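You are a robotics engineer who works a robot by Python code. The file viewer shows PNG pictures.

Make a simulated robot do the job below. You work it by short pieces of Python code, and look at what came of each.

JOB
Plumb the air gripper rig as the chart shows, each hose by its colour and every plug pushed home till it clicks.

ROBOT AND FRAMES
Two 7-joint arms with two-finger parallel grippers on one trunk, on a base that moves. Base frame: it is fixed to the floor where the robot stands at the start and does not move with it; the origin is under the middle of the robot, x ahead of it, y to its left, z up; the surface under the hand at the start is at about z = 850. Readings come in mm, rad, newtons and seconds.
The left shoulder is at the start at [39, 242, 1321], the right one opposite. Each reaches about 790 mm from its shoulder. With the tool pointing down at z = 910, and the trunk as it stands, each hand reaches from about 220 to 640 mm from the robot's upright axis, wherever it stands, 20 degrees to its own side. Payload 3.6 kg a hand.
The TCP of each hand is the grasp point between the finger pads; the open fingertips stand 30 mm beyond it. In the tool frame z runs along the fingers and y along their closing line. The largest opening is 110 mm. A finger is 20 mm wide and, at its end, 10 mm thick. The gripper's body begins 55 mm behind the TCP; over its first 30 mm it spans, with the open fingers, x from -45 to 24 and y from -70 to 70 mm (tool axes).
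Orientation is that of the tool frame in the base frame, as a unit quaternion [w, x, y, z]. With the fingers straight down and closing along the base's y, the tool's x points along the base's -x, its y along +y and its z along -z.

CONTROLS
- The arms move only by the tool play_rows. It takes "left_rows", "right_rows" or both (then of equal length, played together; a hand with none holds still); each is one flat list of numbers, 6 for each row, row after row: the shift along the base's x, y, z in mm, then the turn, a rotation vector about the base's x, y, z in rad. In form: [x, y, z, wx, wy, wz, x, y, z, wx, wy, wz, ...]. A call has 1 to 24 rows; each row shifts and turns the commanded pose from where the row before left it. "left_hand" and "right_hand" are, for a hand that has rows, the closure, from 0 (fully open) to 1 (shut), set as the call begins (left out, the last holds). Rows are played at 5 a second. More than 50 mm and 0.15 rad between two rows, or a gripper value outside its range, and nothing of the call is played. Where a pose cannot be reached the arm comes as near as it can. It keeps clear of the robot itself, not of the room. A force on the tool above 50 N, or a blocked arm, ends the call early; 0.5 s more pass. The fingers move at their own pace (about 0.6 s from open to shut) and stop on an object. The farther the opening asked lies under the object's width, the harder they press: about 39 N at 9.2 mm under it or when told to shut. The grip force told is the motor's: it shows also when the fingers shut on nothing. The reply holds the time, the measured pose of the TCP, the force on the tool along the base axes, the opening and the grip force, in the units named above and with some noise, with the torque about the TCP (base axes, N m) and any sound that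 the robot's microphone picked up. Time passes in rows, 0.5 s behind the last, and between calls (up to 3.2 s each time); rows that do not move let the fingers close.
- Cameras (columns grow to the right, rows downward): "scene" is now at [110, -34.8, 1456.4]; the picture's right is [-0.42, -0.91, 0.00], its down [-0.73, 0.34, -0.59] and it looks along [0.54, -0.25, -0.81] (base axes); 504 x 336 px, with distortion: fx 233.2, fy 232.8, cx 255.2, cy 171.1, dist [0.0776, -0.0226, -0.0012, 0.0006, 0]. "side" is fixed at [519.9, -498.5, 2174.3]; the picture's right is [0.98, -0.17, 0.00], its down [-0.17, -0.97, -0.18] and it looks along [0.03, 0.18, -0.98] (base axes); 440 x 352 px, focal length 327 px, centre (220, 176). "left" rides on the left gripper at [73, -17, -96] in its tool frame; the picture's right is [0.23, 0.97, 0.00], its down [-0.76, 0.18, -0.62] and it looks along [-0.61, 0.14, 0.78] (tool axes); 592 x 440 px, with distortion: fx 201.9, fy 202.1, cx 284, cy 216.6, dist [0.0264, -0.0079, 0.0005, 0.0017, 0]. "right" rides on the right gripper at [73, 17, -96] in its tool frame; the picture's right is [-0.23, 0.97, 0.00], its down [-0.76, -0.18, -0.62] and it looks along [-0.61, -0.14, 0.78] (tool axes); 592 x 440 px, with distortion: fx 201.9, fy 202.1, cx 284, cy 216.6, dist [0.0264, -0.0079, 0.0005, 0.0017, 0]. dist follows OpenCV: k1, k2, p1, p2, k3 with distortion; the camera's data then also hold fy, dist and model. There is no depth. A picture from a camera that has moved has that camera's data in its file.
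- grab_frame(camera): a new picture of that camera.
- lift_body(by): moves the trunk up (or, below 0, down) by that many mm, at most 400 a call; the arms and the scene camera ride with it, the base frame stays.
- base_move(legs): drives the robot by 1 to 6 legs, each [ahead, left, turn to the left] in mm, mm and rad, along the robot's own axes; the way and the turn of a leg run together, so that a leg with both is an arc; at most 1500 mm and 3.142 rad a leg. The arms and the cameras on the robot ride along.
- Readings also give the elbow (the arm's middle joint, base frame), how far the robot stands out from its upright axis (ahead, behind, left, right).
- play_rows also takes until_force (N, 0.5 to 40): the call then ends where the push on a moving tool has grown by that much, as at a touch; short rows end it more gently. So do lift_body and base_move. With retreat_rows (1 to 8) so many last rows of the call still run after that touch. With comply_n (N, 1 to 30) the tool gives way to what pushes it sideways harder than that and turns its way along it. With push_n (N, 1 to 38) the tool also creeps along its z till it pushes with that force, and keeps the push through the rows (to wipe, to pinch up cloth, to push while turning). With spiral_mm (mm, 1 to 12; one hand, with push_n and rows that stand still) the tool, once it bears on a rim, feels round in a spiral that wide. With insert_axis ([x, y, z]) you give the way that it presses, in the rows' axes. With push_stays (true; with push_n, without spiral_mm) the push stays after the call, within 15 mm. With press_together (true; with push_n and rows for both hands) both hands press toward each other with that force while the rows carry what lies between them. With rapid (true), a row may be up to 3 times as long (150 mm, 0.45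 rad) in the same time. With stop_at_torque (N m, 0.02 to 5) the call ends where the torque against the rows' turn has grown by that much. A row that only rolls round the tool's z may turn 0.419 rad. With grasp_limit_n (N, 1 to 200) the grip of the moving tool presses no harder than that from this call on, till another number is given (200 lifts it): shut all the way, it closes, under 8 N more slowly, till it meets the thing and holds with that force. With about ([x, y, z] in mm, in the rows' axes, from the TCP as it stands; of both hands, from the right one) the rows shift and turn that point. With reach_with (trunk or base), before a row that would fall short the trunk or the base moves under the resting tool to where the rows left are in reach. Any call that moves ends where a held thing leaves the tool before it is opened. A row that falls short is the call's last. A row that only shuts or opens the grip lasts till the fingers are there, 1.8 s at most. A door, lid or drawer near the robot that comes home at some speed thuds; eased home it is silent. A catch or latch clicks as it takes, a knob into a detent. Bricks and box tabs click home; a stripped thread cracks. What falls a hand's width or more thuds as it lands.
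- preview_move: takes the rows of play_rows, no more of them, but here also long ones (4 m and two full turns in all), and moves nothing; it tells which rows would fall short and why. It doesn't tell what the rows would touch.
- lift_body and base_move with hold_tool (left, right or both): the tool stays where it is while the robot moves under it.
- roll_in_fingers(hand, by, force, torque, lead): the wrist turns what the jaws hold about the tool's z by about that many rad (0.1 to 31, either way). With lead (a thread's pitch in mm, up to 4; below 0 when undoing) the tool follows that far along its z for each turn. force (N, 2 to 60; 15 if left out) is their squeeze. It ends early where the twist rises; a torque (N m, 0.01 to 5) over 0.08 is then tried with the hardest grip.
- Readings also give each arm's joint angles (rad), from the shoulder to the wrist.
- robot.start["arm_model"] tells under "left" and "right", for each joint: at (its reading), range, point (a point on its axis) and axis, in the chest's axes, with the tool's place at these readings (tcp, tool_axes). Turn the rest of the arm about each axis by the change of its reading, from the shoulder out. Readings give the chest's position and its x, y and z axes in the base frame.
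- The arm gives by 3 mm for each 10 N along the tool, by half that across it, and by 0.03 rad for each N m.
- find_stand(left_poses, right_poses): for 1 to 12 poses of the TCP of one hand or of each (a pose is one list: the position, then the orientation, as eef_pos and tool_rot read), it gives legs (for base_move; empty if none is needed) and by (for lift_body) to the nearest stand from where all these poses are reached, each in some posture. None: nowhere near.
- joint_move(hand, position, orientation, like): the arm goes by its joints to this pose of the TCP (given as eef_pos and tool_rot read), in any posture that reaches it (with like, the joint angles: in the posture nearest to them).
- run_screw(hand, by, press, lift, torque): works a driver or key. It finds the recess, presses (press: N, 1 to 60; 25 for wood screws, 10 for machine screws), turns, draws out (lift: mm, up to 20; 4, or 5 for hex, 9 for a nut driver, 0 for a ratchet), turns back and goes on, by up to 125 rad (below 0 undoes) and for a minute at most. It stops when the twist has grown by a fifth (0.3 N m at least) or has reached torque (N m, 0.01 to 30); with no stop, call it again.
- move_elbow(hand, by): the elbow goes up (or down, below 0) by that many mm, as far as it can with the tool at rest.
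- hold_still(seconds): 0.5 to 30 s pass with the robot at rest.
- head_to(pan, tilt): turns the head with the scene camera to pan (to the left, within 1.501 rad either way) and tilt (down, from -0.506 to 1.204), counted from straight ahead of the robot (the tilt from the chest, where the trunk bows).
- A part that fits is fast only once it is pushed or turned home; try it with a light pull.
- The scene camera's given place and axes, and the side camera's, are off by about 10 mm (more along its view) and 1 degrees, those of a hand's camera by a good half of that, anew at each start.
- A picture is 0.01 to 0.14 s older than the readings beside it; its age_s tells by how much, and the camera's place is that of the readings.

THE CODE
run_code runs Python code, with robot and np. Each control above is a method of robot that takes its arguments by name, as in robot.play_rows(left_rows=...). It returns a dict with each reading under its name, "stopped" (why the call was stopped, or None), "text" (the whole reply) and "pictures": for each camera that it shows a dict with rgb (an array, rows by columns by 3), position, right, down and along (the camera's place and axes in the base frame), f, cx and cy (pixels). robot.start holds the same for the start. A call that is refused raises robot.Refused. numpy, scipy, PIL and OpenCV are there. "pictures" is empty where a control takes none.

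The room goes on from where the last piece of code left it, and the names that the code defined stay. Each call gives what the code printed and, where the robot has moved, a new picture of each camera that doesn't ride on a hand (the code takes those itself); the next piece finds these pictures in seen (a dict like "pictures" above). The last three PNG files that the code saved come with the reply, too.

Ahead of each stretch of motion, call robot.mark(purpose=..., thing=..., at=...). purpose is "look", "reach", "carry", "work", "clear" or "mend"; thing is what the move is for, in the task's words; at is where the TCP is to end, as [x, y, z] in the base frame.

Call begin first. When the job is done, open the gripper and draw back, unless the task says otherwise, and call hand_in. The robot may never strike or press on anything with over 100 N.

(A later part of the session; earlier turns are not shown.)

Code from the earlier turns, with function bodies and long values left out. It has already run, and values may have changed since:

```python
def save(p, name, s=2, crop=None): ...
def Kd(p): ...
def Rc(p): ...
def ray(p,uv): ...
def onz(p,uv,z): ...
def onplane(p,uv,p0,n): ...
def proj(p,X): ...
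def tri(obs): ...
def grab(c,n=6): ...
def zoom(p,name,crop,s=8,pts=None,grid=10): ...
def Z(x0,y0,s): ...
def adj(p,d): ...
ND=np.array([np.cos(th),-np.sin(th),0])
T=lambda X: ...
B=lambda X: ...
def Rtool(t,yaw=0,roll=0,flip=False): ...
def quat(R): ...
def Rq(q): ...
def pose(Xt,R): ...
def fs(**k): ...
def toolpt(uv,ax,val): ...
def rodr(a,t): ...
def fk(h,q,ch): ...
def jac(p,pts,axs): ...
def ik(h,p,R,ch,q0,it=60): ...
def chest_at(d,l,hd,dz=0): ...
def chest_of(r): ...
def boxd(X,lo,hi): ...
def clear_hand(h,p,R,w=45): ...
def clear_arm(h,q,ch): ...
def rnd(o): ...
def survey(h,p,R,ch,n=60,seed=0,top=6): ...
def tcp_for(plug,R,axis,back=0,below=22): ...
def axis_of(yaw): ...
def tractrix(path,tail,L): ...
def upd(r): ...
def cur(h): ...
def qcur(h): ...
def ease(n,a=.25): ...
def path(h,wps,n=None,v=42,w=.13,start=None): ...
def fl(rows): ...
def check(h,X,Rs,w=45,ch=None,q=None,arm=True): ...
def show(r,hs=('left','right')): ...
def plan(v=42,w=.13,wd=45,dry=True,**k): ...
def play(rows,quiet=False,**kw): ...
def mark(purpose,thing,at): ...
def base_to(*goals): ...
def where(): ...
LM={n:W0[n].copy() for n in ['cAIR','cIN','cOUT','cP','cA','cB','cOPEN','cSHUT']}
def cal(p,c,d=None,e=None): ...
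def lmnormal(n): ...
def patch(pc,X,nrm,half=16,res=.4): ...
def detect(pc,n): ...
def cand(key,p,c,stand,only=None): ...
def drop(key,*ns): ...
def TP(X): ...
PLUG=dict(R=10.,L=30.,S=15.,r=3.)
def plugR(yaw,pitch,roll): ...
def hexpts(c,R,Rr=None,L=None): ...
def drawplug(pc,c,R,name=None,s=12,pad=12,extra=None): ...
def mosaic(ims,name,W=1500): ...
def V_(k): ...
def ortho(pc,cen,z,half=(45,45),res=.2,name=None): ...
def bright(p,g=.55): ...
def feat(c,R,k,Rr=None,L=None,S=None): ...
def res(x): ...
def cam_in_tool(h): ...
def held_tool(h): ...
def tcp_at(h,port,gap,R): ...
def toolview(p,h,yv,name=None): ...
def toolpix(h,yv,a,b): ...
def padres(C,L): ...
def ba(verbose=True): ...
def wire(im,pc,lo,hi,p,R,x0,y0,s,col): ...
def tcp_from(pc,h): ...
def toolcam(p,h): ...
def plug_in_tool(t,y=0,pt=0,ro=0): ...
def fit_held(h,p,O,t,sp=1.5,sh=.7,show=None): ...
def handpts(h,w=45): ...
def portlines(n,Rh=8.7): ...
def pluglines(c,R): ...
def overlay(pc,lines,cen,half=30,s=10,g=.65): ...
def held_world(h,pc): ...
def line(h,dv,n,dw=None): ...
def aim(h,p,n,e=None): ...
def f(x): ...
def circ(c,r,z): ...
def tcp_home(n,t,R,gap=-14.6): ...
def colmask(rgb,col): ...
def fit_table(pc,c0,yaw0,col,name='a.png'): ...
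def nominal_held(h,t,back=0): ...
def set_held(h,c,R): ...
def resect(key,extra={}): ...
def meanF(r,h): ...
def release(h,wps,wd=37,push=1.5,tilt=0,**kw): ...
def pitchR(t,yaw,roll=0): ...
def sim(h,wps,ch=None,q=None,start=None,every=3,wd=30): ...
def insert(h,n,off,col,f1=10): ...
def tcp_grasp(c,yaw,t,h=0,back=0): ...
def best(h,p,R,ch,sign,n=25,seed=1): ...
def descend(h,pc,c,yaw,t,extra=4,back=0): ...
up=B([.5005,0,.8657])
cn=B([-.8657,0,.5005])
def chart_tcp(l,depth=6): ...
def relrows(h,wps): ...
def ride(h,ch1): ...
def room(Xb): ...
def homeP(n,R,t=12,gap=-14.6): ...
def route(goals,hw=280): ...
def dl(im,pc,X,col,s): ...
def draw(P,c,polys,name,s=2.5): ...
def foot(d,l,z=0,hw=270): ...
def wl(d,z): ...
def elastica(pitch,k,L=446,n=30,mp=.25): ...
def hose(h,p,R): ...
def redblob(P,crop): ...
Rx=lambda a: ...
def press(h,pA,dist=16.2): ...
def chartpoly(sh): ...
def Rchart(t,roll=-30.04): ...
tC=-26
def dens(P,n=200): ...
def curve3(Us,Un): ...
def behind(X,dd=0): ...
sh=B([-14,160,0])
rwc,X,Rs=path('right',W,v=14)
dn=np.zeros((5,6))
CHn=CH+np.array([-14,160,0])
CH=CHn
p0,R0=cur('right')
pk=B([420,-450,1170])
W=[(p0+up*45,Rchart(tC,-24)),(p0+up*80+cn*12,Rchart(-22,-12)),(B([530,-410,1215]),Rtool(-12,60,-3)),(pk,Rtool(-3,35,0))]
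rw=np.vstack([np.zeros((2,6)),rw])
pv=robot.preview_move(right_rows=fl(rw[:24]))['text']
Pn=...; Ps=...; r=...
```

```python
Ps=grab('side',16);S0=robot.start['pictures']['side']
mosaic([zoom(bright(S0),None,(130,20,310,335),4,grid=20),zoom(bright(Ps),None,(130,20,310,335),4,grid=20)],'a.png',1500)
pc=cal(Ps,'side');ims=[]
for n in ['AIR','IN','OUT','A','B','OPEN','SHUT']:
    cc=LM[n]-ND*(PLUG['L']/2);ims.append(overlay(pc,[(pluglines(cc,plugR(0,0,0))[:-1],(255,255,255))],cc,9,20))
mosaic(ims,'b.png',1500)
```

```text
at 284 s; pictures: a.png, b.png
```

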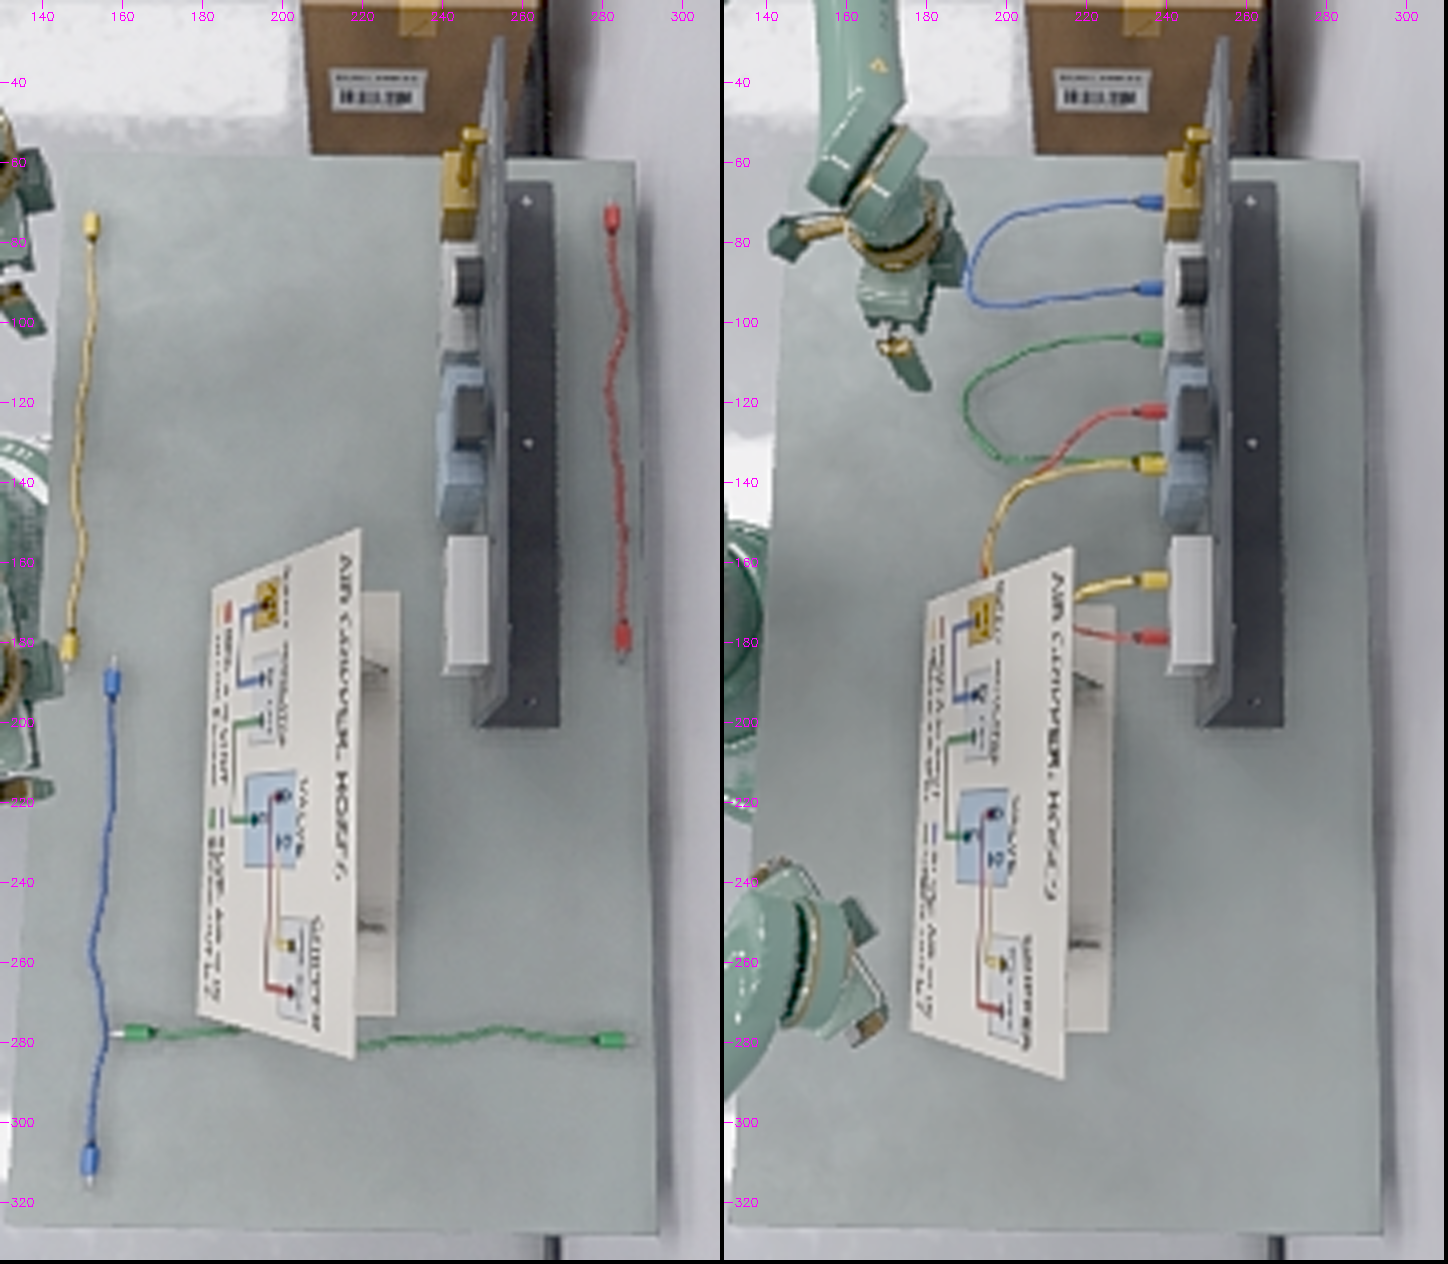

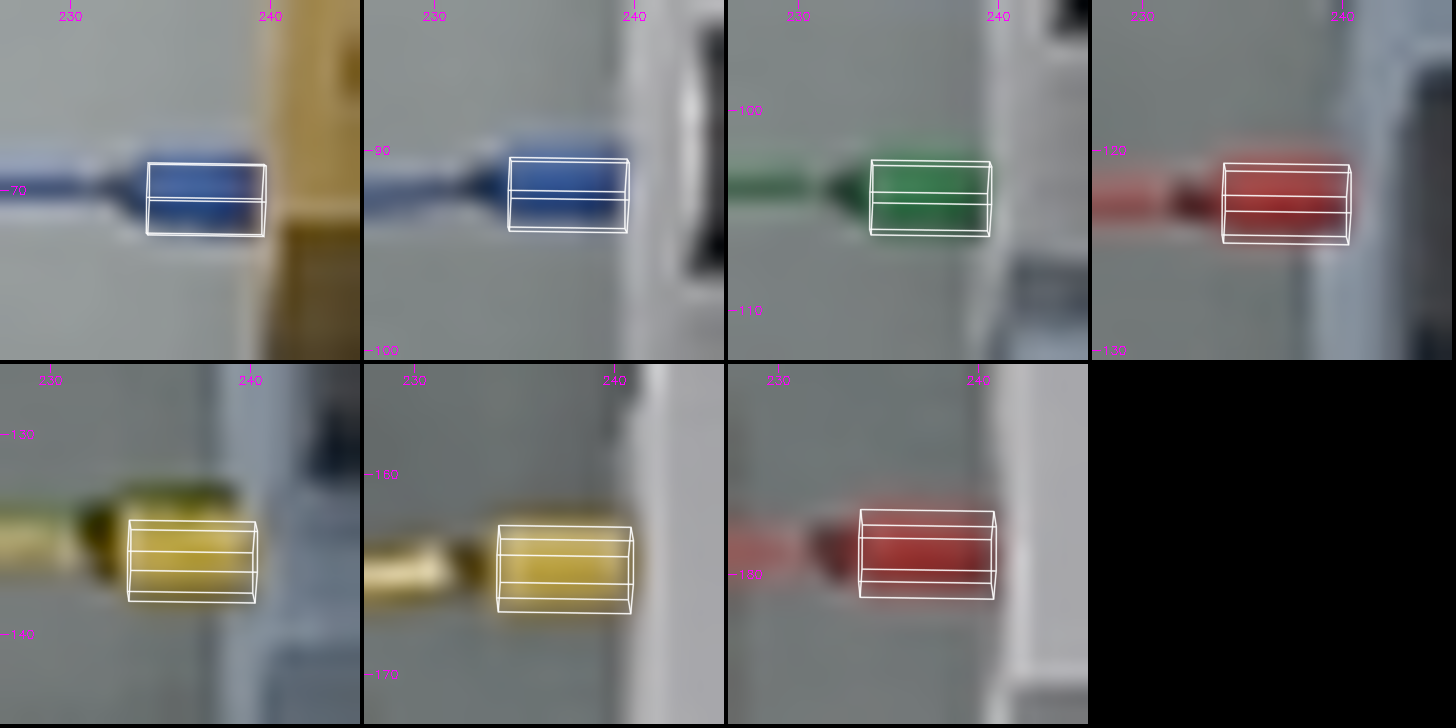

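Request:
hand_in()

```text
Handed in.
```

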